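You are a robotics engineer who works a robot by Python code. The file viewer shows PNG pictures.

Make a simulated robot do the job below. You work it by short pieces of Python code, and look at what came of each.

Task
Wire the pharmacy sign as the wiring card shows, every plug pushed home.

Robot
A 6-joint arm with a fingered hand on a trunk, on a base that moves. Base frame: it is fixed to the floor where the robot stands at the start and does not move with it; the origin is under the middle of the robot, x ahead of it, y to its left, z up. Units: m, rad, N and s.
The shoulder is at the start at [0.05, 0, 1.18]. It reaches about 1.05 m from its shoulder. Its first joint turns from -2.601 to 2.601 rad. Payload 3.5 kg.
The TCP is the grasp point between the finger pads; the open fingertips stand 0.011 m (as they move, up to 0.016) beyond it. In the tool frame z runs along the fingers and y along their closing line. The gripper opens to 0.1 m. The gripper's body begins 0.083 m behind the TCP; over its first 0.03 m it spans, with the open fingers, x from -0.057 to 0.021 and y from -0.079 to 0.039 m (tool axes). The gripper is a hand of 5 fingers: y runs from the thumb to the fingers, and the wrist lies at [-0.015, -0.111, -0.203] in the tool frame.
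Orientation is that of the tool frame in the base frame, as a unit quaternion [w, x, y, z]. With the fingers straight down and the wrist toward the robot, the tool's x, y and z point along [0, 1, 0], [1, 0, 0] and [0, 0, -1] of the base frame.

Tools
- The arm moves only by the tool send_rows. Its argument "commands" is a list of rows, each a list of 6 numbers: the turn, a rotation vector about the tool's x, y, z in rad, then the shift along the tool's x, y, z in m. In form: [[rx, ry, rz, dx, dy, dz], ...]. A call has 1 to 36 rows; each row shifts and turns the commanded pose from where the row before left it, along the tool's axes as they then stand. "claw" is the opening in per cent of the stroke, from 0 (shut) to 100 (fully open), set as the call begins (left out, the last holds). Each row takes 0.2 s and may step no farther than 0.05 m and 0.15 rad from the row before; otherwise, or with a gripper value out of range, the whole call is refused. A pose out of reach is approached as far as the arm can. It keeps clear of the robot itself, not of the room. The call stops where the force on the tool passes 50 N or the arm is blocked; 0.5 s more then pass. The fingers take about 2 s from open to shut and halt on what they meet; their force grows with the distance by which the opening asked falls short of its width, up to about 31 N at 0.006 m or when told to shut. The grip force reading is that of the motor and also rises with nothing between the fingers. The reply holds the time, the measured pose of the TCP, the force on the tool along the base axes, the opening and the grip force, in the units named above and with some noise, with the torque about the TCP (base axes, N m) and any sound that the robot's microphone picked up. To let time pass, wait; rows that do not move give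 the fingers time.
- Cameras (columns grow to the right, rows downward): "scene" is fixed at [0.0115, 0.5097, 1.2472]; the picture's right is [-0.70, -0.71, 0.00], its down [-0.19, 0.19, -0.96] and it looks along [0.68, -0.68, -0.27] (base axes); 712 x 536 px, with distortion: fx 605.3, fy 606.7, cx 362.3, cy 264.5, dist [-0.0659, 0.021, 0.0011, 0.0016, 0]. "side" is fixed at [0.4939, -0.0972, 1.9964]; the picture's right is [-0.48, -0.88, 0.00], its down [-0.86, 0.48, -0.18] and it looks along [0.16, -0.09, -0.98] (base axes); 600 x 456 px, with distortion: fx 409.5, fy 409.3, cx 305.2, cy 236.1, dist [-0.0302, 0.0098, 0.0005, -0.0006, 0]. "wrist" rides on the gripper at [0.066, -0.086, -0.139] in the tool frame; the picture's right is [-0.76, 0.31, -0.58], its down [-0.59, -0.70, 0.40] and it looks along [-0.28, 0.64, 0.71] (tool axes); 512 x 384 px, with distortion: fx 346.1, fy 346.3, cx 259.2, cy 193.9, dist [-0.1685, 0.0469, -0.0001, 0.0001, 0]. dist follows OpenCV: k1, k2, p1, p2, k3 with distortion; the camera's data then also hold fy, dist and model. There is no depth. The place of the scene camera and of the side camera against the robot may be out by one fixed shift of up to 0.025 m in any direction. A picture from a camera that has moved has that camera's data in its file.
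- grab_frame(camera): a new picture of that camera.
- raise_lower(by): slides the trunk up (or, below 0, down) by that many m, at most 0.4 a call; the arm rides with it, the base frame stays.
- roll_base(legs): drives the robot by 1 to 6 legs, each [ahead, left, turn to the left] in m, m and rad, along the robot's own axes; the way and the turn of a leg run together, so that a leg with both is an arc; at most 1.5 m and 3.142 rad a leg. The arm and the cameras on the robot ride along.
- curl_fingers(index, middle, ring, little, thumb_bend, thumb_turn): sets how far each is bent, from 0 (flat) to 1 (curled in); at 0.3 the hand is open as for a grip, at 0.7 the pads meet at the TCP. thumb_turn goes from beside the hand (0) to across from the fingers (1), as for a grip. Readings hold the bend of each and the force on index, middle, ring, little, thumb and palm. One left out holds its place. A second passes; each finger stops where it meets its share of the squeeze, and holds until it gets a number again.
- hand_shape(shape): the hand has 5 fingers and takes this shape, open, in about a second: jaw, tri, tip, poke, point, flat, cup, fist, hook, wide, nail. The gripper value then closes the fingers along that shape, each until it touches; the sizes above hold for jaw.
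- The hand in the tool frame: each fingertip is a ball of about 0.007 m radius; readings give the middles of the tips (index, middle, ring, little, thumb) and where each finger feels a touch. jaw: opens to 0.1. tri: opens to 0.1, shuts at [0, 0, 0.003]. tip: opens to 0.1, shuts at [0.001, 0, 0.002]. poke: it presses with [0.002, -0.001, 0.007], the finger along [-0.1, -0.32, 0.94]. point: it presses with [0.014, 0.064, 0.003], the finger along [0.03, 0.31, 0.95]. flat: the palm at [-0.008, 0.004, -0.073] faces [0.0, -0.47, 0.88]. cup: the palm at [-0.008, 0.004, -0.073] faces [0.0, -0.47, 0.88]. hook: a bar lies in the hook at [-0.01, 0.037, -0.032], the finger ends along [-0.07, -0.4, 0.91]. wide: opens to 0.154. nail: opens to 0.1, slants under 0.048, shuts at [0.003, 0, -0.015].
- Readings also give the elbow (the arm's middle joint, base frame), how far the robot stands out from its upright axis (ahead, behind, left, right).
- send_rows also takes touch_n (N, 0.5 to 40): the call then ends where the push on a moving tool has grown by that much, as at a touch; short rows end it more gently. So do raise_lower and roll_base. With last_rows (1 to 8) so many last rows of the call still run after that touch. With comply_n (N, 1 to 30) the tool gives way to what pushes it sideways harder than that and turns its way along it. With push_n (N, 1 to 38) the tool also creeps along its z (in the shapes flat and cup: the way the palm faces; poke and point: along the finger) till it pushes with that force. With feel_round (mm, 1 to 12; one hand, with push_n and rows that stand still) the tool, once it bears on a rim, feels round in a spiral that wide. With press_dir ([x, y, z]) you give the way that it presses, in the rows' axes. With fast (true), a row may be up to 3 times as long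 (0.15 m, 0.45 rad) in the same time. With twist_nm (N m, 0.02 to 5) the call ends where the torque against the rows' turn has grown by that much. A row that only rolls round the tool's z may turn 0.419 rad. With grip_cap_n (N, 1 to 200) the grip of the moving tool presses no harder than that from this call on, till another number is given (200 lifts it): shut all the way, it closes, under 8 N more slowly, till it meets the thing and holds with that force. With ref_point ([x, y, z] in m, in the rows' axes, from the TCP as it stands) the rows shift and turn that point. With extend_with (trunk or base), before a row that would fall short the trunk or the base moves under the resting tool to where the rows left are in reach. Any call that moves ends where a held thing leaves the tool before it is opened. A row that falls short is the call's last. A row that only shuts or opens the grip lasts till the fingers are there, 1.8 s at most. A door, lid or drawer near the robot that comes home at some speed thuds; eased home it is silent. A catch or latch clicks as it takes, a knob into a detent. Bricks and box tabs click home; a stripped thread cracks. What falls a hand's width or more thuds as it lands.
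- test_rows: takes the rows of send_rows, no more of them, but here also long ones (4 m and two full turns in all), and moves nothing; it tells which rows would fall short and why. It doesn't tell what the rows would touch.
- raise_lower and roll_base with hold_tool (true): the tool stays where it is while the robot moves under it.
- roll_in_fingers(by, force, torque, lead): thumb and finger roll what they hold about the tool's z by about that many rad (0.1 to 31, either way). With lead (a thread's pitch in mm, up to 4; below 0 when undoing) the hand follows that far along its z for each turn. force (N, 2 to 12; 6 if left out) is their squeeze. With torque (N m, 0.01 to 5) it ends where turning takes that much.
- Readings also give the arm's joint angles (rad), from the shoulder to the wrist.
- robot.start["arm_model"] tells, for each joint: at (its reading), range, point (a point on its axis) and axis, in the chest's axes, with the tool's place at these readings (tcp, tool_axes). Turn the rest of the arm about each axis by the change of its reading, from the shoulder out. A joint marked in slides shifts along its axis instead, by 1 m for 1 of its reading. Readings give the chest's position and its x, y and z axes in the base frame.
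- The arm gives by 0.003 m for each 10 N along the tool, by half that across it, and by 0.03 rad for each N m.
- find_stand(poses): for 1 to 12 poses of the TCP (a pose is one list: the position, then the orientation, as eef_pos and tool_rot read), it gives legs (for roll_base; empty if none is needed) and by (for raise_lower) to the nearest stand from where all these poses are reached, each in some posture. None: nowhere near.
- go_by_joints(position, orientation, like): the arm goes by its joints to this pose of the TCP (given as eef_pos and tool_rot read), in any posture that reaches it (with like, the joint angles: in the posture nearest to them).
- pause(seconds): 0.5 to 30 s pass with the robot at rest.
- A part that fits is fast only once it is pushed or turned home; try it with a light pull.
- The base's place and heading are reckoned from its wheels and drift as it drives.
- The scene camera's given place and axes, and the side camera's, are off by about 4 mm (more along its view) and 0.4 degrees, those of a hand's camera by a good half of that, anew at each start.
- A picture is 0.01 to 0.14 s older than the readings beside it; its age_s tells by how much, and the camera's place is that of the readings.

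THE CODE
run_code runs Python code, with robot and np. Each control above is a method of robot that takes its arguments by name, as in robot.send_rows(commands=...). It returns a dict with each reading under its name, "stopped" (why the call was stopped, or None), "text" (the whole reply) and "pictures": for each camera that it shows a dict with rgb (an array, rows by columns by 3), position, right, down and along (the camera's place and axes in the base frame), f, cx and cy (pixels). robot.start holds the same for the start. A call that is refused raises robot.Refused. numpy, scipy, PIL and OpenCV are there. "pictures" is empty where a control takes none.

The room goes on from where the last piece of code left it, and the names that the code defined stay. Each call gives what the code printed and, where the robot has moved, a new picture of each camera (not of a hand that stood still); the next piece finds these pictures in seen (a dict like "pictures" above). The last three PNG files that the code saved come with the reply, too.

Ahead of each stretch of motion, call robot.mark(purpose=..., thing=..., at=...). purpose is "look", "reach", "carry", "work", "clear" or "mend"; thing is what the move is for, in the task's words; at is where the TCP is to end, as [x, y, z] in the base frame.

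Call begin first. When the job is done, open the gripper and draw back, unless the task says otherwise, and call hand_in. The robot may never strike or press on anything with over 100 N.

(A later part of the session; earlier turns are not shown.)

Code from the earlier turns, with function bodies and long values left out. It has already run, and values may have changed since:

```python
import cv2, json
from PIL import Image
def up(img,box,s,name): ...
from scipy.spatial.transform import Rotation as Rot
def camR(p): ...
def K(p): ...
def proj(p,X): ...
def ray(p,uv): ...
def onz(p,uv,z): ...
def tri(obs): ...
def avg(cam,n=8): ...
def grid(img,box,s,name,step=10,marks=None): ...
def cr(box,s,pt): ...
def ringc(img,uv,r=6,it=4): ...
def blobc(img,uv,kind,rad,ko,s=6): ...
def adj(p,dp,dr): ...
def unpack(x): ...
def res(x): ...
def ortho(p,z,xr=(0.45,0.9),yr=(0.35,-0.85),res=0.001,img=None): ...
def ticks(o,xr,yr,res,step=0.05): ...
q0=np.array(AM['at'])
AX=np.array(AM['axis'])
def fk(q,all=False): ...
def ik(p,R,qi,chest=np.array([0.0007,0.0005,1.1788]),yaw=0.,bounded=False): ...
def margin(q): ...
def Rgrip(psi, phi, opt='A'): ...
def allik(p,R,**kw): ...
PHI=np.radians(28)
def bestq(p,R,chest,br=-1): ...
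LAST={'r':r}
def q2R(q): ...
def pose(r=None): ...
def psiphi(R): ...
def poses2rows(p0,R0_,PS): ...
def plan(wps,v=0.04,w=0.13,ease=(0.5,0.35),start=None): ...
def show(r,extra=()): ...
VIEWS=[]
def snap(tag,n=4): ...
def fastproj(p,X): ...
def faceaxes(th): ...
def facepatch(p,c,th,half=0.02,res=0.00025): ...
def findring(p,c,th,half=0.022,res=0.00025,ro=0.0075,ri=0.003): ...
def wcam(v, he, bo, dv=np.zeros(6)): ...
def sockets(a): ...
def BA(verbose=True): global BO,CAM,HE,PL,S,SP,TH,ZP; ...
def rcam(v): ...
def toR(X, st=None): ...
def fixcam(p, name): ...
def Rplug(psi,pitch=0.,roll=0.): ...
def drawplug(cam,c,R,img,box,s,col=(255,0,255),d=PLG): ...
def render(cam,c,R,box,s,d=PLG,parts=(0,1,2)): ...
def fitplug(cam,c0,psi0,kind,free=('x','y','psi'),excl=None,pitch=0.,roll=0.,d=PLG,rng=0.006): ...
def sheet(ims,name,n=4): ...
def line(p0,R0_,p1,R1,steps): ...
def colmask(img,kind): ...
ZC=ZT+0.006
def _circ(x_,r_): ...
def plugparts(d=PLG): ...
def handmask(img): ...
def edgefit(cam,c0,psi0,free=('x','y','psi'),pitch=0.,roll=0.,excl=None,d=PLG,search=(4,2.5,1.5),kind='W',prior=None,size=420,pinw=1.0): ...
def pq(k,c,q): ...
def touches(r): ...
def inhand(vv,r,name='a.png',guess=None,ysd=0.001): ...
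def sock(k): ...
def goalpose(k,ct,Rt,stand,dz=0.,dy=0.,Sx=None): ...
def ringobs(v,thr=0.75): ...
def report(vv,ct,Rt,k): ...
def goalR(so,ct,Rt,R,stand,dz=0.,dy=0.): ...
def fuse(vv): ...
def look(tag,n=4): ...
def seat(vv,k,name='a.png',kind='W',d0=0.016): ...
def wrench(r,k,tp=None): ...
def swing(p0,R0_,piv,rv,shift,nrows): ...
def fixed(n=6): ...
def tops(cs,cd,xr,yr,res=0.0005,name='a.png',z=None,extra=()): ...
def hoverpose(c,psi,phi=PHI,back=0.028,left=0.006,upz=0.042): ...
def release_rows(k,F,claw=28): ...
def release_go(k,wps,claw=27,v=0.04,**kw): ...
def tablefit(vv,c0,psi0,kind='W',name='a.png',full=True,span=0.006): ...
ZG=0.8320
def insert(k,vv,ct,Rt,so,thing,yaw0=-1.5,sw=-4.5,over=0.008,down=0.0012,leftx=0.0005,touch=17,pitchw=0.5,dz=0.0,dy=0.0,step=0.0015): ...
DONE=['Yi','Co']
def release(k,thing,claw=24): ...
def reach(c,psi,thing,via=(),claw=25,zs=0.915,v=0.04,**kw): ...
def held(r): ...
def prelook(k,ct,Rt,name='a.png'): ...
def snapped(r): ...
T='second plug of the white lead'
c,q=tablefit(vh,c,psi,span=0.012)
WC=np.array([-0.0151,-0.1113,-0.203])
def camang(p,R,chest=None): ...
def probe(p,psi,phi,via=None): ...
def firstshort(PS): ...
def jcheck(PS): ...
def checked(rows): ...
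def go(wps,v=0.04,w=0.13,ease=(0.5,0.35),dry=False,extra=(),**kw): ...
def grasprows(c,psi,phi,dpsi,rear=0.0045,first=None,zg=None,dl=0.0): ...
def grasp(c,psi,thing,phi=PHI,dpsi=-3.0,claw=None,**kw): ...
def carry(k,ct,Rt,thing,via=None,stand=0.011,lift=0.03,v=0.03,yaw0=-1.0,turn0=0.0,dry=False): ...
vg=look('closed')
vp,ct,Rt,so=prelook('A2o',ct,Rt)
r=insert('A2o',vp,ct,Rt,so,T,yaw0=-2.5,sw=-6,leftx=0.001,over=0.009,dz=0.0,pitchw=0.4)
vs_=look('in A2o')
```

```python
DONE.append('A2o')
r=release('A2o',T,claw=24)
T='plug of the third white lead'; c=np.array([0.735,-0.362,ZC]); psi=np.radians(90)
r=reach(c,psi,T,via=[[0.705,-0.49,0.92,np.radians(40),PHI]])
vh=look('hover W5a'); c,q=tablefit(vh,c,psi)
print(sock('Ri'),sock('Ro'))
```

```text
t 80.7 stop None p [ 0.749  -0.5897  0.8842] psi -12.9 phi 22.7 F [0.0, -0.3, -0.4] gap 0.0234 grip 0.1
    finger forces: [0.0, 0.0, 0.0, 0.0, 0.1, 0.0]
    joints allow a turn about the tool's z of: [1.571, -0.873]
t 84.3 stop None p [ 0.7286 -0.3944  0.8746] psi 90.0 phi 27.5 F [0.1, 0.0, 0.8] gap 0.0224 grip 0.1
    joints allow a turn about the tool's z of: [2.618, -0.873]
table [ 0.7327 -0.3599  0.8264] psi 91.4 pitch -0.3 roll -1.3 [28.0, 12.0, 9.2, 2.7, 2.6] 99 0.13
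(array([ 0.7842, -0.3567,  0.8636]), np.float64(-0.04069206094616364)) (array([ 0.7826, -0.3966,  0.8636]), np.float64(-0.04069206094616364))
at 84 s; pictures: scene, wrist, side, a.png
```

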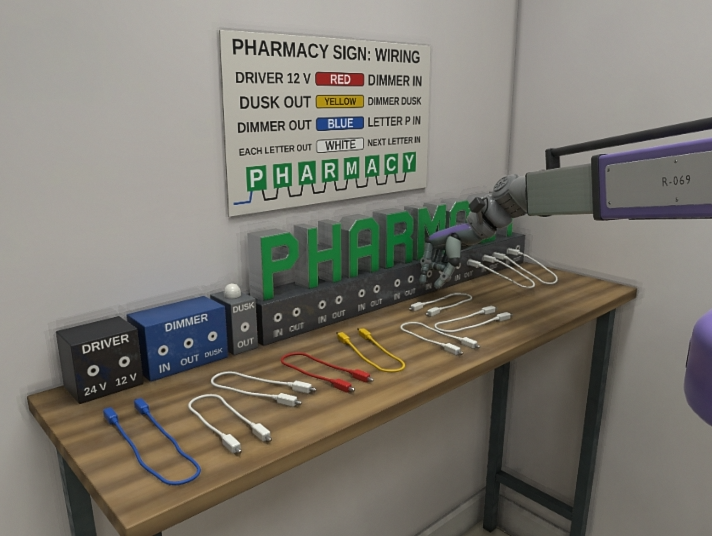

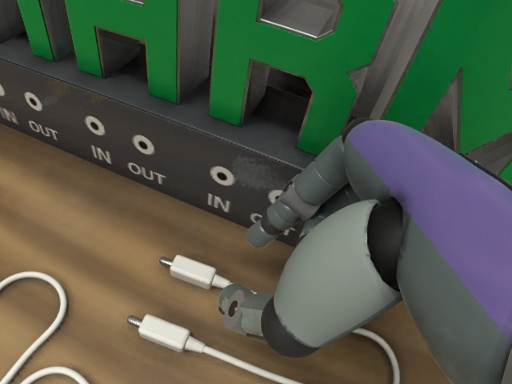

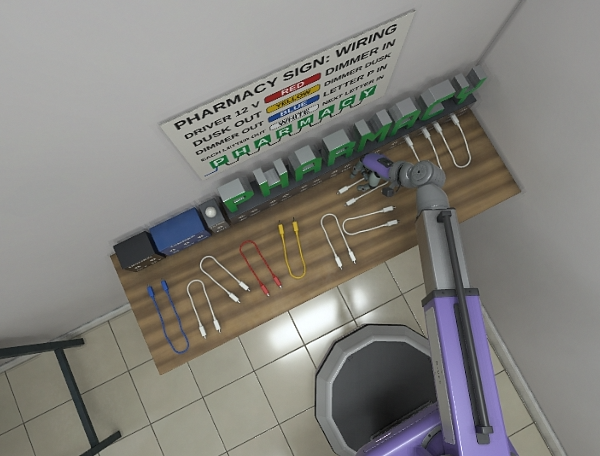

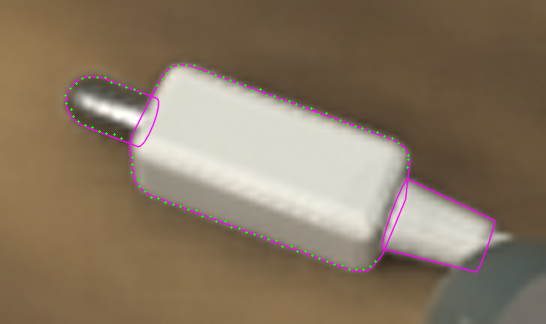

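```python
def inhand(vv,r,name='a.png',guess=None,ysd=0.001,kind='W'):
    cam=rcam(vv); p,R=vv['pose']; ps,ph=psiphi(R); t=touches(r); ft=np.array(r['fingertips'])
    mid=(np.array(t[0])+np.array(t[4]))/2 if t and t[0] and t[4] else (ft[0]+ft[4])/2+[0,0.0005,0]
    mid=0.5*mid+0.5*((ft[0]+ft[4])/2+[0,0.0005,0])
    m=p+R@mid; ex=handmask(vv['rgb']); a=np.array([np.cos(ps),np.sin(ps),0]); l=np.array([-a[1],a[0],0])
    def prior(c,Rp,q):
        l_=Rp.T@(m-c); return np.array([(l_[1]+0.0004)/ysd*0.7,(l_[2]-0.0045)/0.001*0.7,(q['roll']-0.04)/0.1*0.7,q['pitch']/0.15*0.7])
    G=[(m+[0,0,-0.0045]+dx*a+dl*l,ps+dp,0.,0.) for dx in(0.001,0.005) for dl in(-0.001,0.001) for dp in(-0.06,0.08)]
    if guess is not None:
        e=Rot.from_matrix(R@guess[1]).as_euler('ZYX'); G=[(p+R@guess[0],e[0],-e[1],0.)]+G
    best=None
    for c0,a0,pi0,ro0 in G:
        try:
            c,q,im=edgefit(cam,c0,a0,pitch=pi0,roll=ro0,free=('x','y','psi'),excl=ex,search=(6,3.5),kind=kind)
            c,q,im=edgefit(cam,c,q['psi'],pitch=pi0,roll=ro0,free=('x','y','z','psi','pitch','roll'),excl=ex,prior=prior,search=(3,2,1.5),size=640,kind=kind)
        except Exception as e_: continue
        s=q['n']/(q['err']+0.15)/(1+0.05*(prior(c,q['R'],q)**2).sum())
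        if best is None or s>best[0]: best=(s,c,q,im)
    s,c,q,im=best; pq('held',c,q); print('   rel yaw %.1f'%np.degrees((q['psi']-ps+np.pi)%(2*np.pi)-np.pi),'pinch in plug',(q['R'].T@(m-c)*1000).round(1))
    if name: Image.fromarray(im).save(name)
    return R.T@(c-p),R.T@q['R'],im
def prelook(k,ct,Rt,name='a.png',kind='W'):
    vp=look('pre '+k); ct,Rt,im=inhand(vp,LAST['r'],guess=(ct,Rt),name=None,kind=kind); so=report(vp,ct,Rt,k)
    box=np.array([150,180,310,320]); big=cv2.resize(vp['rgb'][180:320,150:310],None,fx=4,fy=4,interpolation=cv2.INTER_CUBIC); big=np.ascontiguousarray(np.clip(big*1.3,0,255).astype(np.uint8))
    if k in vp['rings']: cv2.drawMarker(big,tuple(((vp['rings'][k]-box[:2]+.5)*4).astype(int).tolist()),(255,0,255),cv2.MARKER_CROSS,11,2)
    sheet([big,im],name,2); return vp,ct,Rt,so
r=grasp(c,q['psi'],T,dpsi=0); assert held(r)
vg=look('closed'); ct,Rt,im=inhand(vg,r,name='b.png')
r=carry('A2i',ct,Rt,T,via=[[0.705,-0.44,0.888,np.radians(45),PHI]],turn0=-5)
vp,ct,Rt,so=prelook('A2i',ct,Rt)
```

```text
t 85.9 stop None p [ 0.7305 -0.3682  0.8345] psi 91.4 phi 28.3 F [-0.3, -0.4, 3.0] gap 0.0226 grip 0.1
    finger forces: [0.0, 0.0, 0.0, 0.0, 2.1, 0.0]
    touch: [-, -, -, -, [-0.006, -0.0207, 0.0119]]
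    joints allow a turn about the tool's z of: [2.618, -1.571]
aimed [ 0.7313 -0.3669  0.832 ]
t 87.9 stop None p [ 0.7305 -0.3672  0.831 ] psi 91.5 phi 28.3 F [0.2, 0.4, -1.2] gap 0.0129 grip 14.5
    mean force: [-0.51, -0.07, 1.29]
    finger forces: [13.1, 0.1, 0.0, 0.0, 13.2, 0.0]
    fingertips: [[0.0011, 0.0133, 0.0035], [-0.0096, -0.0147, -0.0376], [-0.0227, -0.0175, -0.0484], [-0.0321, -0.0181, -0.0562], [0.0006, -0.0081, 0.0016]]
    touch: [[0.0009, 0.0088, 0.0032], -, -, -, [0.001, -0.0033, 0.0022]]
    joints allow a turn about the tool's z of: [2.618, -1.571]
held [ 0.7331 -0.3605  0.8248] psi 93.2 pitch 0.6 roll 0.7 [28.0, 12.0, 9.2, 2.7, 2.6] 81 0.01
   rel yaw 1.7 pinch in plug [-4.7 -0.9  4.8]
t 91.4 stop None p [ 0.737  -0.5498  0.8716] psi -4.9 phi 28.1 F [0.6, 0.1, -1.2] gap 0.0054 grip 13.9
    finger forces: [13.0, 0.0, 0.0, 0.0, 13.2, 0.0]
    fingertips: [[0.0016, 0.0124, 0.0022], [-0.0083, -0.0158, -0.0506], [-0.0219, -0.0205, -0.0554], [-0.0327, -0.0167, -0.0651], [0.0008, -0.0095, 0.0036]]
    touch: [[0.0009, 0.0085, 0.0024], -, -, -, [0.0012, -0.0044, 0.0022]]
    joints allow a turn about the tool's z of: [1.745, -0.698]
held [ 0.7437 -0.5509  0.8646] psi -4.9 pitch -0.5 roll 1.9 [28.0, 12.0, 9.2, 2.7, 2.6] 72 0.09
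   rel yaw 0.0 pinch in plug [-4.8 -0.6  4.9]
socket seen - model [-0.1  0.2  0. ]
tip - socket: ahead -9.3 left -1.2 up 0.8 mm; axis yaw -2.5 pitch -0.5
at 91 s; pictures: scene, wrist, side, b.png, a.png
```

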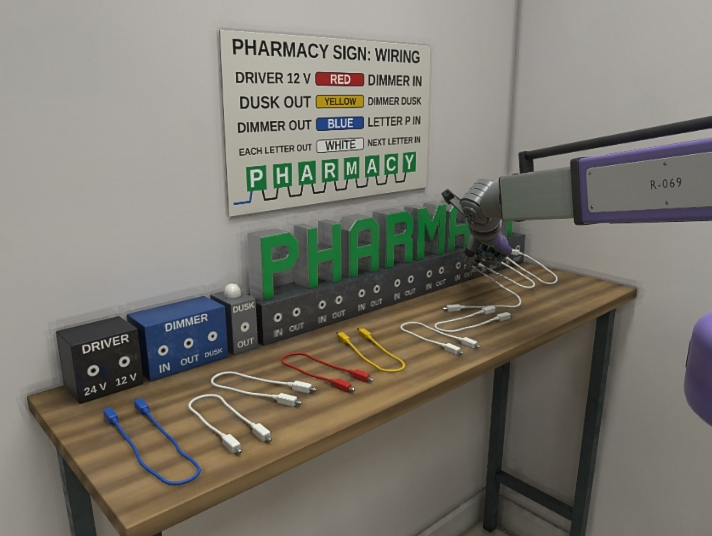

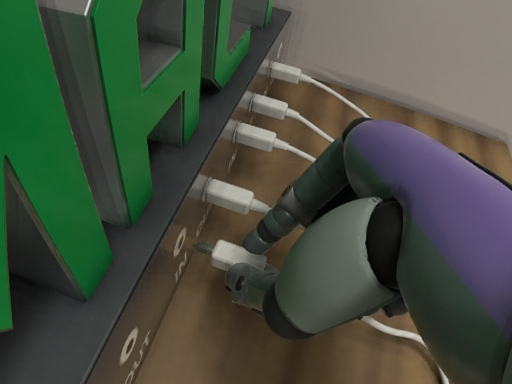

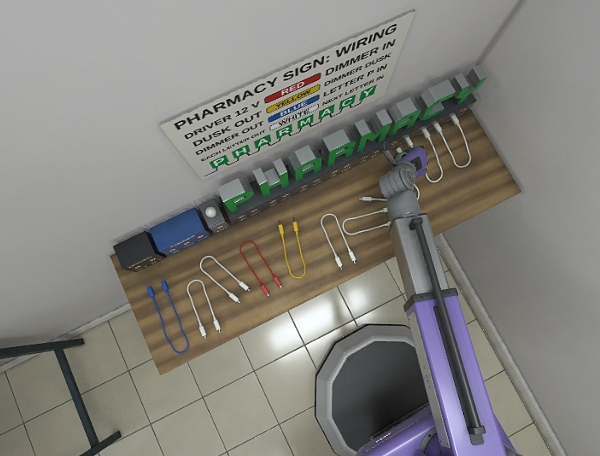

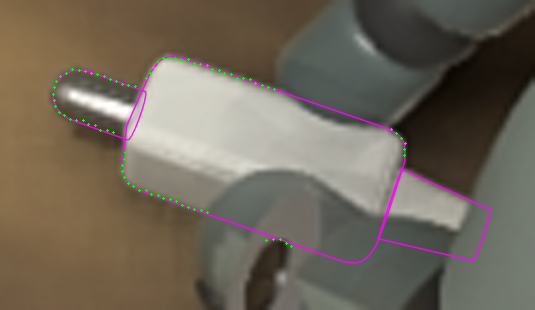

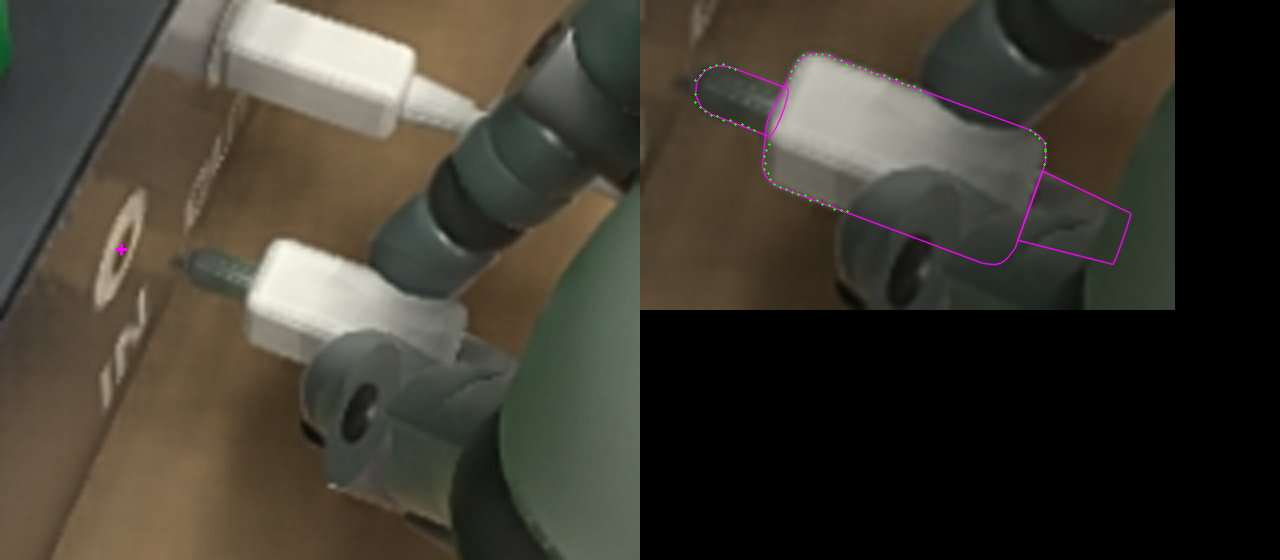

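```python
def ins(k,T):
    light=LAST['r']['finger forces'][0]<20
    kw=dict(yaw0=-2.5,sw=-6,leftx=0.001,over=0.009) if light else dict(yaw0=-1.5,sw=-4,leftx=0.0005,over=0.008)
    r=insert(k,vp,ct,Rt,so,T,pitchw=0.4,dz=-0.0001,**kw)
    if snapped(r): DONE.append(k)
    vs_=look('in '+k); grid(vs_['rgb'],(180,200,300,300),5,'b.png'); return r
r=ins('A2i',T)
cs,cd=fixed(); tops(cs,cd,(0.5,0.8),(-0.28,-0.62))
```

```text
t 95.3 stop None p [ 0.7607 -0.5472  0.8723] psi -11.0 phi 28.0 F [-14.7, -0.5, 3.4] gap 0.0082 grip 30.8
    finger forces: [28.9, 0.0, 0.0, 0.0, 27.5, 0.0]
    fingertips: [[0.0013, 0.0138, 0.0029], [-0.0087, -0.0155, -0.0494], [-0.0232, -0.0196, -0.0559], [-0.0324, -0.0174, -0.0631], [-0.0018, -0.0042, 0.0009]]
    touch: [[-0.0007, 0.01, 0.0027], -, -, -, [-0.0019, -0.0013, 0.0022]]
    joints allow a turn about the tool's z of: [1.571, -0.873]
    heard: snap
on tool: F(n,left,up) [-14.7  -1.1   3.4] M at mouth [ 0.004 -0.055  0.002]
at 95 s; pictures: scene, wrist, side, b.png, a.png
```

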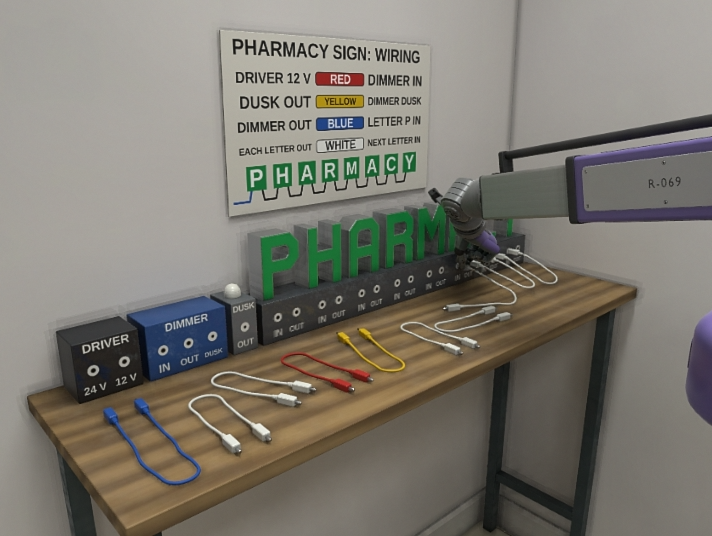

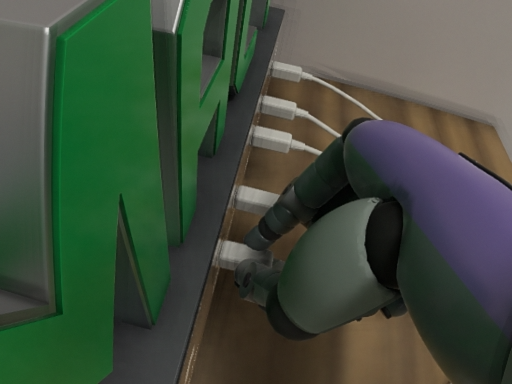

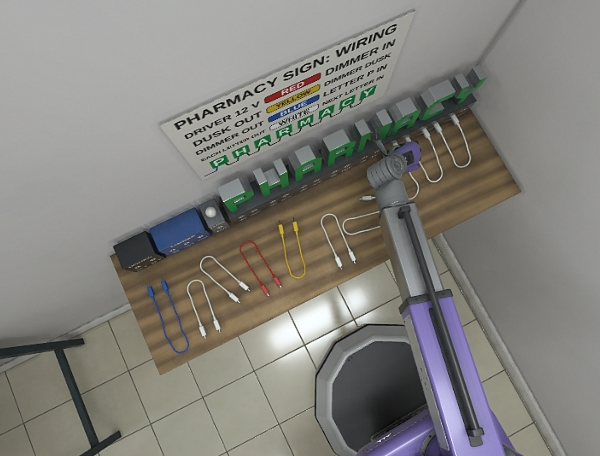

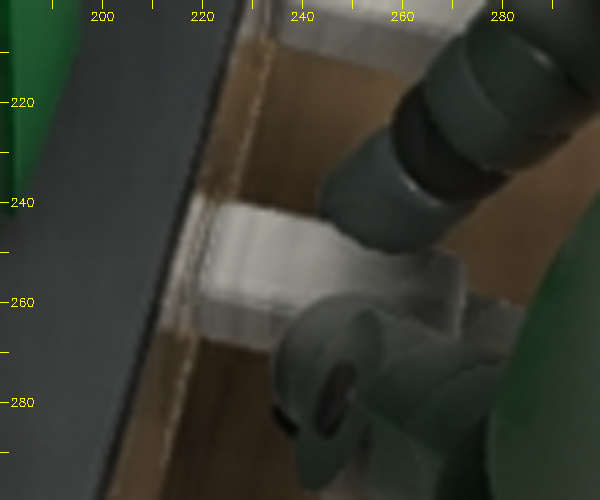

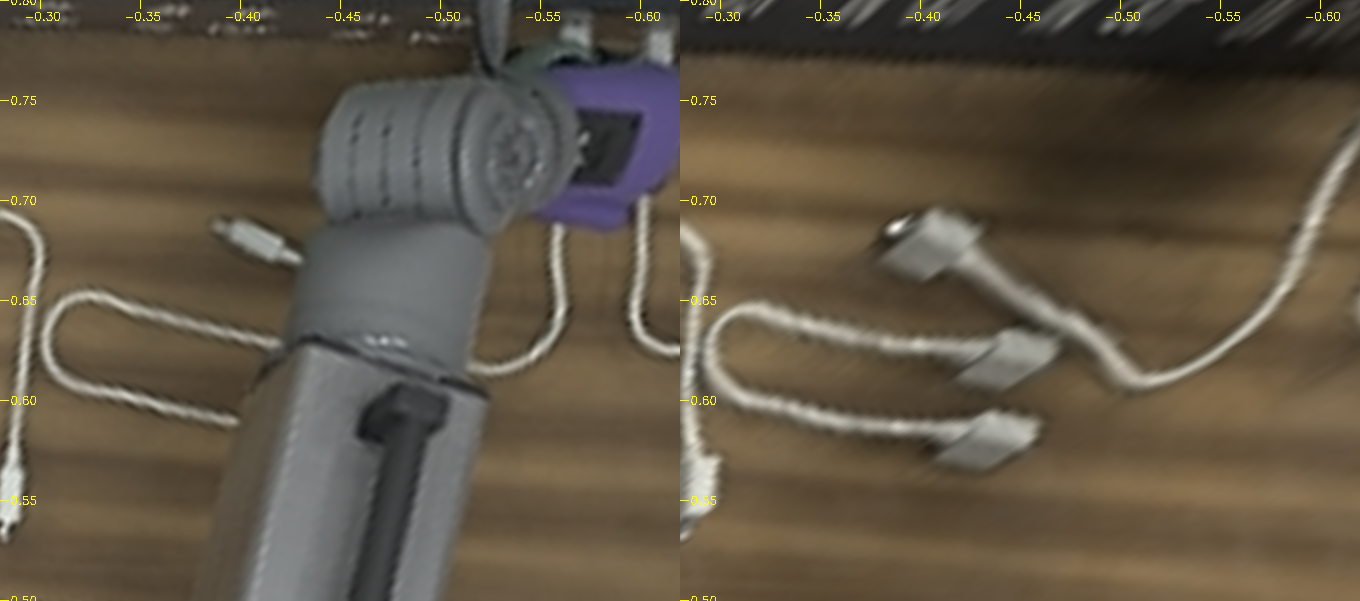

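```python
r=release('A2i',T,claw=22)
T='second plug of the white lead'; c=np.array([0.678,-0.409,ZC]); psi=np.radians(66)
r=reach(c,psi,T)
vh=look('hover W5b'); c,q=tablefit(vh,c,psi,span=0.01)
```

```text
t 96.8 stop None p [ 0.7504 -0.5491  0.884 ] psi -10.8 phi 28.0 F [0.1, 0.2, -0.6] gap 0.0234 grip 0.1
    finger forces: [0.1, 0.0, 0.0, 0.0, 0.1, 0.1]
    joints allow a turn about the tool's z of: [1.571, -0.873]
t 99.8 stop None p [ 0.658  -0.438   0.8763] psi 66.1 phi 28.3 F [0.2, -0.1, -0.7] gap 0.0239 grip 0.1
    joints allow a turn about the tool's z of: [2.618, -2.443]
table [ 0.6786 -0.4083  0.8265] psi 66.2 pitch -0.1 roll -2.1 [28.0, 12.0, 9.2, 2.7, 2.6] 97 0.13
at 100 s; pictures: scene, wrist, side, a.png
```

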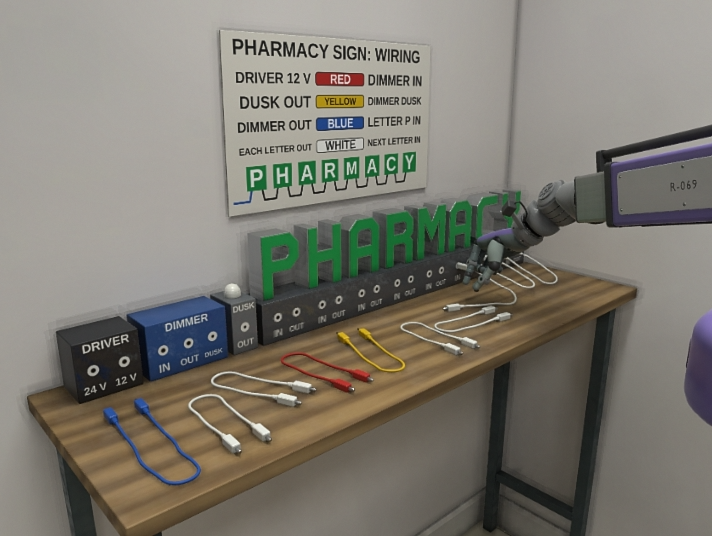

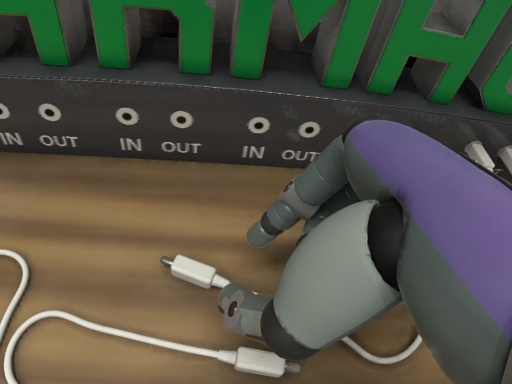

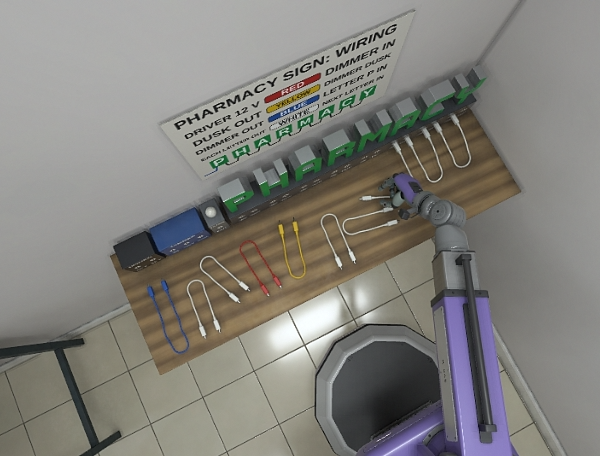

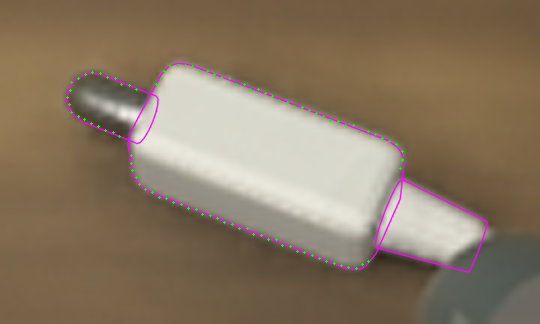

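```python
r=grasp(c,q['psi'],T,dpsi=-2); assert held(r)
vg=look('closed'); ct,Rt,im=inhand(vg,r,name=None)
r=carry('Mo',ct,Rt,T,turn0=-5,lift=0.045)
vp,ct,Rt,so=prelook('Mo',ct,Rt)
```

```text
t 101.2 stop None p [ 0.674  -0.4133  0.8312] psi 64.2 phi 28.1 F [-0.5, 0.1, 2.0] gap 0.024 grip 0.1
    finger forces: [0.1, 0.0, 0.0, 0.1, 1.9, 0.0]
    touch: [-, -, -, -, [-0.0054, -0.0202, 0.0112]]
    joints allow a turn about the tool's z of: [2.967, -2.793]
aimed [ 0.6743 -0.4139  0.832 ]
t 103.1 stop None p [ 0.6747 -0.413   0.8317] psi 64.1 phi 28.0 F [0.0, -0.1, 0.0] gap 0.0086 grip 13.7
    mean force: [-0.48, 0.15, 1.95]
    finger forces: [12.7, 0.0, 0.0, 0.0, 13.1, 0.0]
    fingertips: [[0.0029, 0.0128, 0.0031], [-0.0087, -0.014, -0.038], [-0.0227, -0.0176, -0.0473], [-0.0307, -0.0168, -0.056], [0.0019, -0.0085, 0.0012]]
    touch: [[0.0034, 0.0092, 0.0043], -, -, -, [0.0023, -0.0029, 0.0026]]
    joints allow a turn about the tool's z of: [2.967, -2.793]
held [ 0.6794 -0.4074  0.8256] psi 68.0 pitch -1.2 roll -0.4 [28.0, 12.0, 9.2, 2.7, 2.6] 84 0.06
   rel yaw 3.8 pinch in plug [-3.3 -1.   5. ]
t 106.2 stop None p [ 0.7378 -0.4904  0.8698] psi -7.3 phi 28.4 F [-0.4, 1.0, -1.1] gap 0.0043 grip 14.2
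    finger forces: [12.6, 0.0, 0.1, 0.0, 12.6, 0.0]
    fingertips: [[0.0013, 0.0112, 0.0031], [-0.0075, -0.0162, -0.0506], [-0.0219, -0.0188, -0.0556], [-0.0326, -0.0166, -0.0641], [0.0011, -0.0104, 0.0037]]
    touch: [[0.0011, 0.007, 0.0027], -, -, -, [0.0009, -0.0052, 0.0026]]
    joints allow a turn about the tool's z of: [1.571, -0.873]
held [ 0.7458 -0.4928  0.8641] psi -10.9 pitch 2.3 roll 2.0 [28.0, 12.0, 9.2, 2.7, 2.6] 77 0.11
   rel yaw -3.6 pinch in plug [-5.   0.7  3.8]
socket seen - model [0.4 0.3 0. ]
tip - socket: ahead -10.4 left -3.4 up 1.4 mm; axis yaw -8.6 pitch 2.3
at 106 s; pictures: scene, wrist, side, a.png
```

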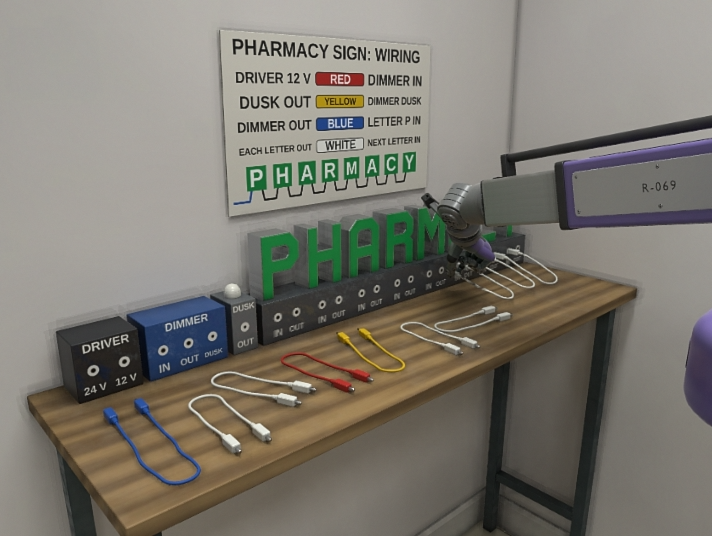

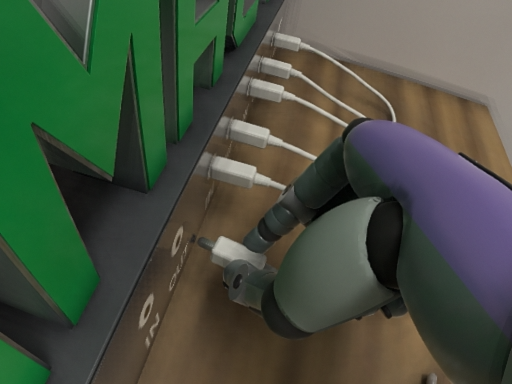

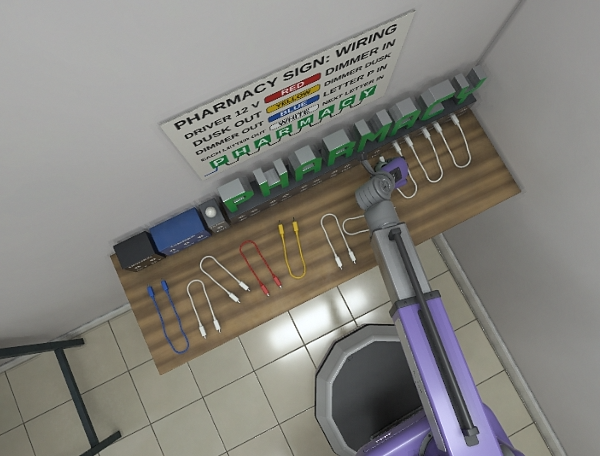

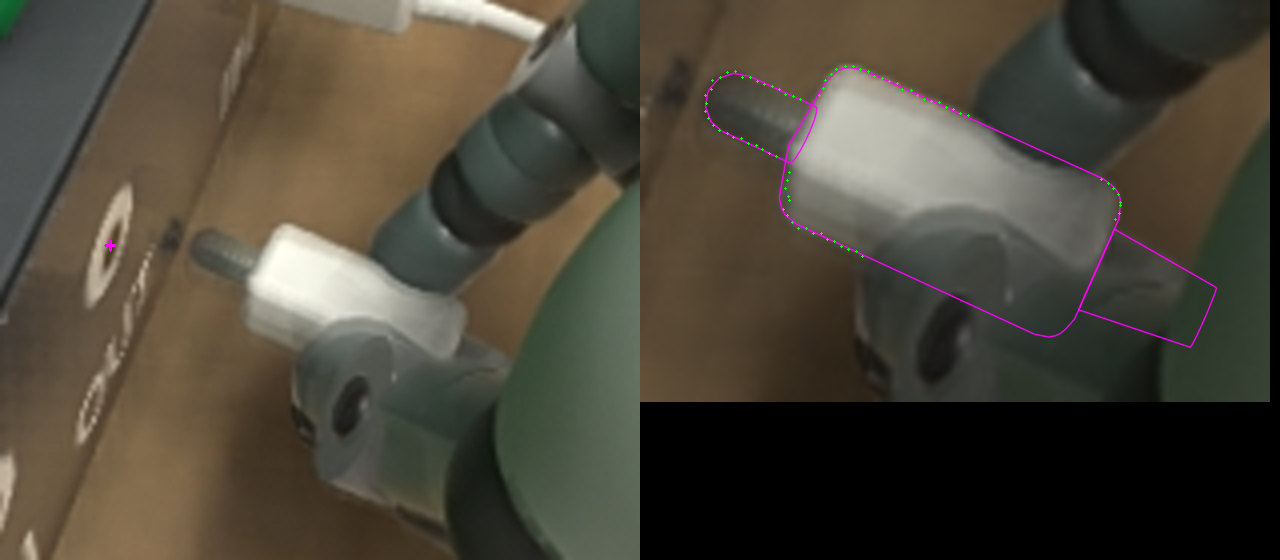

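```python
VIEWS.pop()
vp,ct,Rt,so=prelook('Mo',ct,Rt)
```

```text
held [ 0.7458 -0.4926  0.8643] psi -10.8 pitch 2.8 roll 2.7 [28.0, 12.0, 9.2, 2.7, 2.6] 76 0.06
   rel yaw -3.5 pinch in plug [-5.   0.7  3.6]
socket seen - model [0.4 0.2 0. ]
tip - socket: ahead -10.4 left -3.2 up 1.9 mm; axis yaw -8.4 pitch 2.8
at 106 s; pictures: a.png
```

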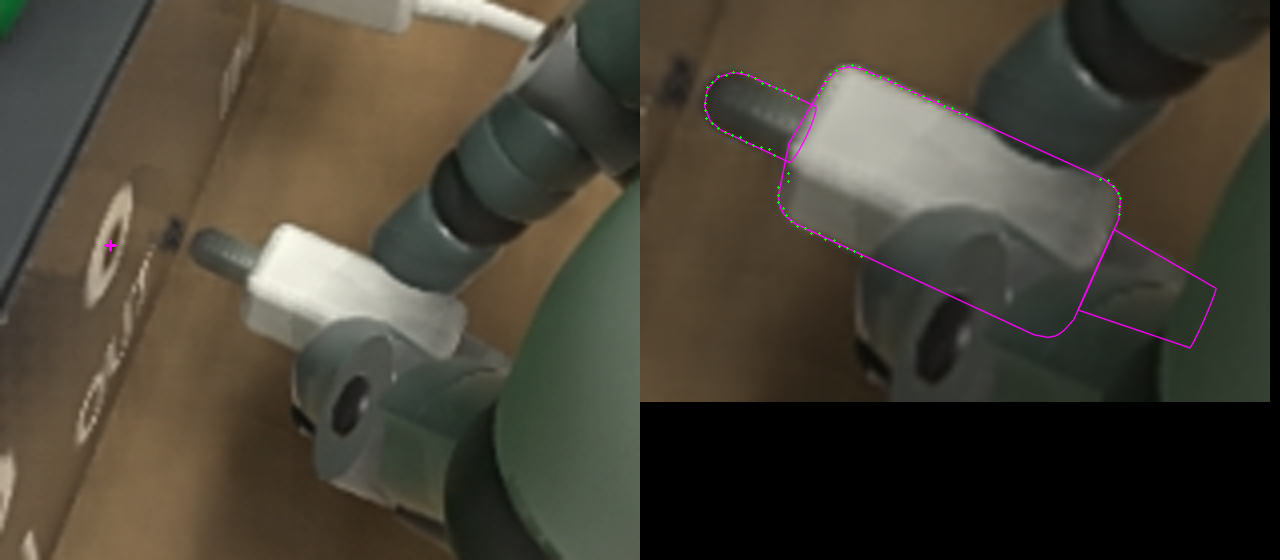

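```python
def ins(k,T,**o):
    light=LAST['r']['finger forces'][0]<20
    kw=dict(yaw0=-2.5,sw=-6,leftx=0.001,over=0.0085) if light else dict(yaw0=-1.5,sw=-4,leftx=0.0005,over=0.008)
    kw.update(pitchw=0.4,dz=-0.0001); kw.update(o)
    r=insert(k,vp,ct,Rt,so,T,**kw)
    if snapped(r): DONE.append(k)
    vs_=look('in '+k); grid(vs_['rgb'],(180,200,300,300),5,'b.png'); return r
r=ins('Mo',T,yaw0=-3.5,sw=-7,leftx=0.0012,dz=0.0006,dy=0.0003)
```

```text
t 110.2 stop None p [ 0.7606 -0.4879  0.8695] psi -9.6 phi 27.3 F [-14.9, -2.9, 3.8] gap 0.0084 grip 30.7
    finger forces: [29.1, 0.1, 0.0, 0.0, 25.2, 0.1]
    fingertips: [[0.0015, 0.0146, 0.0024], [-0.0079, -0.0159, -0.0499], [-0.0225, -0.0185, -0.0547], [-0.0321, -0.017, -0.0628], [-0.0005, -0.0055, 0.0006]]
    touch: [[0.0004, 0.0115, 0.0031], -, -, -, [-0.0003, -0.0015, 0.0009]]
    joints allow a turn about the tool's z of: [1.571, -1.047]
    heard: snap
on tool: F(n,left,up) [-14.8  -3.5   3.8] M at mouth [-0.019  0.02   0.019]
at 110 s; pictures: scene, wrist, side, b.png
```

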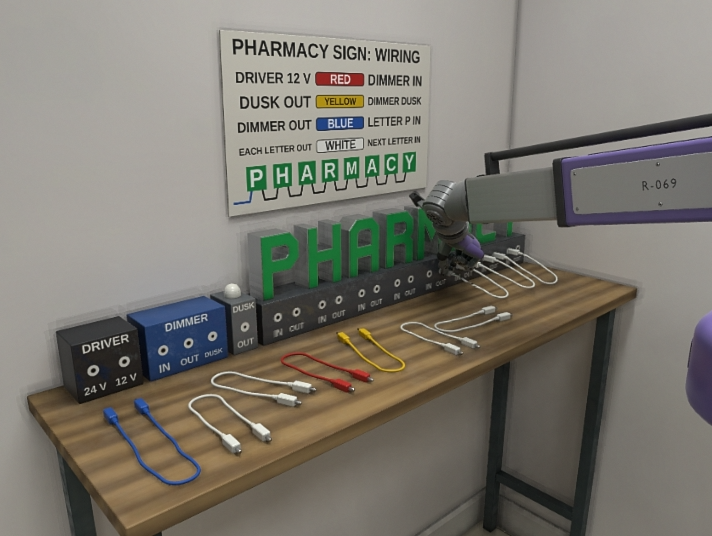

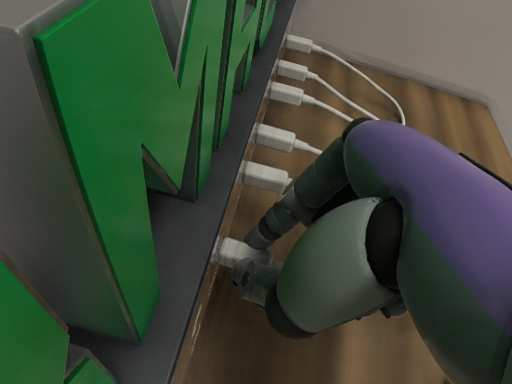

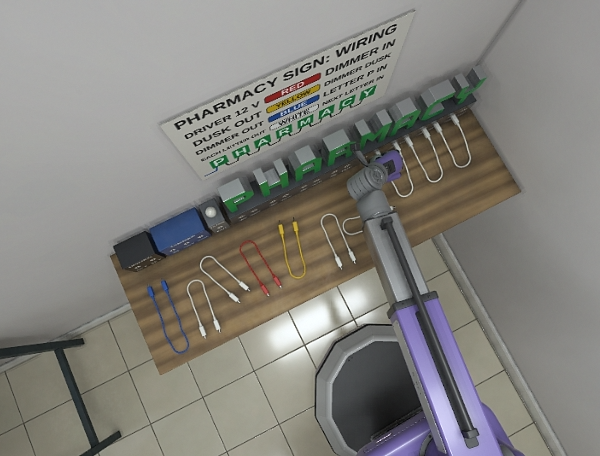

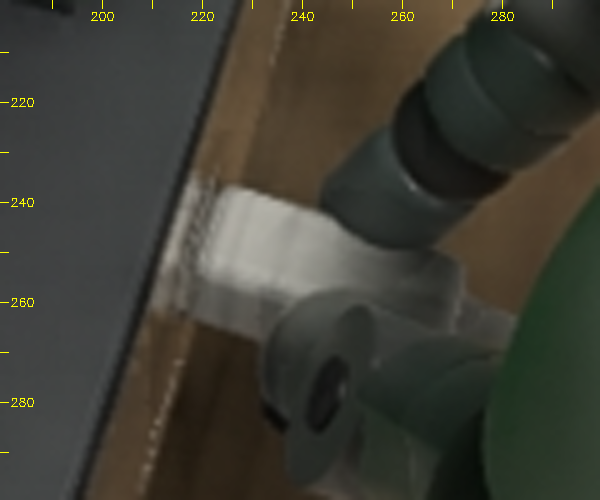

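```python
def quickq(p,R,ch):
    # closed form for this arm, branch with the wrist's middle joint negative
    wc=p+R@WC; d=wc-(np.array(ch)+[0.0499,0.0004,0.0003]); L=np.linalg.norm(d)
    q=np.zeros(7); q[0]=-np.arctan2(d[1],d[0]); q[1]=np.pi/2+np.arcsin(d[2]/L); q[3]=L-0.4801; q[4:]=q0[4:]
    q[4]=0; q[5]=0; q[6]=0
    _,B=fk(q); D=R@B.T
    Rq=lambda ax,a:Rot.from_rotvec(ax/np.linalg.norm(ax)*a).as_matrix()
    f=d/L; Rpre=Rq(AX[0],q[0]-q0[0])@Rq(AX[1],q[1]-q0[1]); e2=Rpre@Rq(AX[4],-q0[4])@AX[5]; e2/=np.linalg.norm(e2); E=np.c_[f,e2,np.cross(f,e2)]
    a,b,c_=Rot.from_matrix(E.T@D@E).as_euler('XYX')
    w_=lambda x_:(x_+np.pi)%(2*np.pi)-np.pi
    q[4:]=[w_(a+np.pi),-b,w_(c_+np.pi)]
    return q
print(quickq(*pose(),LAST['r']['chest position']).round(3),LAST['r']['joint angles'])
def marg(p,psi,phi,ch):
    R=Rgrip(np.radians(psi),np.radians(phi)); q=quickq(np.array(p),R,ch); m=np.r_[margin(q),np.radians(camang(np.array(p),R,ch)[0]-41.5)]
    return m.min(),m.argmin()
def maxphi(p,psi,ch,dps=(0,-4,-8,3)):
    for ph in (28,25,22,20,18,15,12):
        for dp in dps:
            if marg(p,psi+dp,ph,ch)[0]>0.015: return ph
    return 0
TG={'W4a':([0.623,-0.440,ZG],-103),'W4b':([0.583,-0.430,ZG],-103),'W3a':([0.565,-0.241,ZG],175),'W3b':([0.56,-0.283,ZG],175),'W2a':([0.62,0.067,ZG],200),'W2b':([0.634,0.029,ZG],200),'W1a':([0.579,0.183,ZG],178),'W1b':([0.574,0.142,ZG],178),'Ra':([0.598,-0.02,ZG],181),'Rb':([0.6,-0.062,ZG],181),'Ya':([0.714,-0.14,ZG],-16),'Ba':([0.735,0.263,ZG],0)}
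for k in ('Mi','Ri','Ho','Po','KOUT','DIN','12V'): TG[k]=(sock(k)[0]+[-0.03,0,0.007],-8)
print('         ',' '.join('%4s'%k for k in TG))
for bx in (0,0.08,0.15):
    for by in (-0.4,-0.3,-0.22,-0.1,0,0.1,0.2):
        print('%.2f %5.2f'%(bx,by),' '.join('%4d'%maxphi(p,ps,[bx,by,1.212]) for k,(p,ps) in TG.items()))
```

```text
[ 0.22   1.36   0.     0.177 -0.764 -1.004  1.987] [0.215, 1.36, 0.0, 0.175, -0.763, -1.004, 1.984]
           W4a  W4b  W3a  W3b  W2a  W2b  W1a  W1b   Ra   Rb   Ya   Ba   Mi   Ri   Ho   Po KOUT  DIN  12V
0.00 -0.40   15   20   25   22   22   20   28   28   28   28   28    0   28   28   28   28    0    0    0
0.00 -0.30   25   28   18   15   15   15   28   28   28   25   28    0   28   28   28   28   28    0    0
0.00 -0.22   28   28   15   12   12   12   28   28   22   20   28    0   28   28   28   28   28    0    0
0.00 -0.10   15   15   12   12    0    0   28   28   15   12   28   28   28   28   28   28   28   28   28
0.00  0.00    0   25   12   12    0    0   25   22   12    0   28   28   28   28   28   28   28   28   28
0.00  0.10    0    0   12   15   12   12   18   15    0   12   28   28   28   28   28   28   28   28   28
0.00  0.20    0    0    0    0   18   18   12   12   12   12   28   28    0   28   28   28   28   28   28
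0.08 -0.40   25   28   28   25   25   22   28   28   28   28   28    0   28   28   28   28   28    0    0
0.08 -0.30   28   28   20   18   20   18   28   28   28   28   28    0   28   28   28   28   28   28    0
0.08 -0.22   28   28   15   15   15   15   28   28   25   22   28   28   28   28   28   28   28   28   28
0.08 -0.10   18   18   12   15   12   12   28   28   18   15   28   28   28   28   28   28   28   28   28
0.08  0.00   28   28   15   15   12   12   28   25   12   12   28   28   28   28   28   28   28   28   28
0.08  0.10   28   28   18   20   15   15   20   18   12   15   28   28   28   28   28   28   28   28   28
0.08  0.20    0    0   20   18   20   22   15   15   15   15   28   28   28   28   28   28   28   28   28
0.15 -0.40   28   28   28   28   28   28   28   28   28   28   28    0   28   28   28   28   28    0    0
0.15 -0.30   28   28   22   18   25   22   28   28   28   28   28    0   28   28   28   28   28   28   28
0.15 -0.22   28   28   18   18   20   18   28   28   28   25   28   28   28   28   28   28   28   28   28
0.15 -0.10   20   20   18   18   15   15   28   28   20   18   28   28   28   28   28   28   28   28   28
0.15  0.00   28   28   20   20   15   15   28   25   15   15   28   28   28   28   28   28   28   28   28
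0.15  0.10   28   28   22   22   18   20   22   20   15   18   28   28   28   28   28   28   28   28   28
0.15  0.20   28   28   20   20   22   25   18   15   20   20   28   28   28   28   28   28   28   28   28
at 110 s; pictures: none, as the robot has not moved
```

```python
def full(p,psi,phi,ch):
    R=Rgrip(np.radians(psi),np.radians(phi)); q=quickq(np.array(p),R,ch); return q.round(2),round(camang(np.array(p),R,ch)[0])
for ch in ([0.05,0.02,1.212],[0.08,0.02,1.212],[0.10,0.06,1.212]):
    print(ch)
    for p,ps in (([0.583,-0.430,ZG],-103),([0.585,-0.40,0.875],-100),([0.60,-0.42,0.95],-75),([0.64,-0.42,1.05],-40),([0.68,-0.42,1.14],-5),([0.75,-0.45,0.87],-10),([0.62,-0.32,ZG],100),([0.68,-0.32,ZG],60),([0.68,-0.32,ZG],20)):
        print('  ',p,ps,*full(p,ps,28,ch))
```

```text
[0.05, 0.02, 1.212]
   [0.583, -0.43, 0.832] -103 [ 0.54  1.29  0.    0.27 -0.59 -1.82  3.01] 96
   [0.585, -0.4, 0.875] -100 [ 0.5   1.34  0.    0.24 -0.6  -1.85  2.97] 97
   [0.6, -0.42, 0.95] -75 [ 0.49  1.43  0.    0.18 -0.76 -1.66  2.58] 120
   [0.64, -0.42, 1.05] -40 [ 0.5   1.59  0.    0.12 -0.75 -1.33  2.03] 152
   [0.68, -0.42, 1.14] -5 [ 0.59  1.74  0.    0.11 -0.41 -1.06  1.31] 156
   [0.75, -0.45, 0.87] -10 [ 0.55  1.32  0.    0.2  -0.67 -0.76  1.73] 172
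   [0.62, -0.32, 0.832] 100 [ 0.83  1.25  0.    0.19  0.82 -1.34 -1.07] 54
   [0.68, -0.32, 0.832] 60 [ 0.72  1.22  0.    0.13  0.79 -0.76 -0.49] 96
   [0.68, -0.32, 0.832] 20 [ 0.56  1.19  0.    0.08 -0.19 -0.41  0.98] 142
[0.08, 0.02, 1.212]
   [0.583, -0.43, 0.832] -103 [ 0.56  1.28  0.    0.24 -0.6  -1.8   2.99] 98
   [0.585, -0.4, 0.875] -100 [ 0.52  1.33  0.    0.21 -0.61 -1.83  2.96] 98
   [0.6, -0.42, 0.95] -75 [ 0.51  1.43  0.    0.16 -0.76 -1.64  2.57] 121
   [0.64, -0.42, 1.05] -40 [ 0.52  1.59  0.    0.09 -0.75 -1.32  2.01] 154
   [0.68, -0.42, 1.14] -5 [ 0.62  1.75  0.    0.08 -0.39 -1.06  1.28] 154
   [0.75, -0.45, 0.87] -10 [ 0.57  1.31  0.    0.18 -0.66 -0.74  1.71] 170
   [0.62, -0.32, 0.832] 100 [ 0.86  1.24  0.    0.17  0.81 -1.36 -1.1 ] 52
   [0.68, -0.32, 0.832] 60 [ 0.76  1.21  0.    0.11  0.81 -0.77 -0.54] 94
   [0.68, -0.32, 0.832] 20 [ 0.59  1.17  0.    0.05 -0.14 -0.39  0.91] 140
[0.1, 0.06, 1.212]
   [0.583, -0.43, 0.832] -103 [ 0.63  1.28  0.    0.25 -0.63 -1.76  2.94] 101
   [0.585, -0.4, 0.875] -100 [ 0.58  1.33  0.    0.22 -0.64 -1.8   2.9 ] 101
   [0.6, -0.42, 0.95] -75 [ 0.58  1.43  0.    0.16 -0.77 -1.59  2.52] 125
   [0.64, -0.42, 1.05] -40 [ 0.6   1.59  0.    0.1  -0.73 -1.27  1.95] 157
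   [0.68, -0.42, 1.14] -5 [ 0.7   1.75  0.    0.09 -0.33 -1.03  1.19] 151
   [0.75, -0.45, 0.87] -10 [ 0.64  1.31  0.    0.18 -0.61 -0.7   1.62] 167
   [0.62, -0.32, 0.832] 100 [ 0.93  1.25  0.    0.19  0.8  -1.41 -1.14] 49
   [0.68, -0.32, 0.832] 60 [ 0.83  1.22  0.    0.12  0.82 -0.83 -0.6 ] 90
   [0.68, -0.32, 0.832] 20 [ 0.68  1.18  0.    0.06  0.02 -0.39  0.69] 135
at 110 s; pictures: none, as the robot has not moved
```

```python
r=release('Mo',T,claw=24)
T='plug of the fourth white lead'
robot.mark(purpose='reach',thing=T,at=[0.583,-0.43,ZG])
r=go([[0.725,-0.485,0.915,np.radians(-14),PHI],[0.63,-0.42,0.92,np.radians(-50),PHI]],claw=25)
r=show(robot.raise_lower(by=0.032),('trunk',))
r=show(robot.roll_base(legs=[[0.08,0.28,0]],hold_tool=True),('robot x','chest','joint','trunk'))
STAND=2; BO=np.vstack([BO,BO[1]])
v=look('stand2'); print(v['rings'].keys())
```

```text
t 111.8 stop None p [ 0.7521 -0.4891  0.8839] psi -9.5 phi 27.3 F [-1.0, 0.2, -0.6] gap 0.0297 grip 0.1
    finger forces: [0.1, 0.0, 0.0, 0.1, 0.0, 0.0]
    joints allow a turn about the tool's z of: [1.571, -1.047]
t 114.3 stop None p [ 0.6295 -0.4214  0.9209] psi -49.9 phi 28.0 F [-0.2, -0.1, -0.1] gap 0.0229 grip 0.0
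    joints allow a turn about the tool's z of: [0.524, -1.222]
t 115.4 stop None p [ 0.6295 -0.4214  0.9526] psi -49.9 phi 28.0 F [-1.0, -0.9, -0.5] gap 0.0229 grip 0.1
    trunk travel left (down, up): [-0.707, 0.003]
t 121.8 stop None p [ 0.6292 -0.4214  0.9526] psi -49.7 phi 28.1 F [-0.1, 0.0, 0.7] gap 0.0229 grip 0.0
    joint angles: [0.56, 1.426, 0.0, 0.134, -0.798, -1.288, 2.22]
    trunk travel left (down, up): [-0.709, 0.001]
    robot x, y, heading: [0.0812, 0.0601, -0.001]
    chest position: [0.0802, 0.0591, 1.2132]
    chest axes: [[1.0, -0.0026, -0.0006], [0.0026, 1.0, 0.0003], [0.0006, -0.0003, 1.0]]
dict_keys([])
at 122 s; pictures: scene, wrist, side
```

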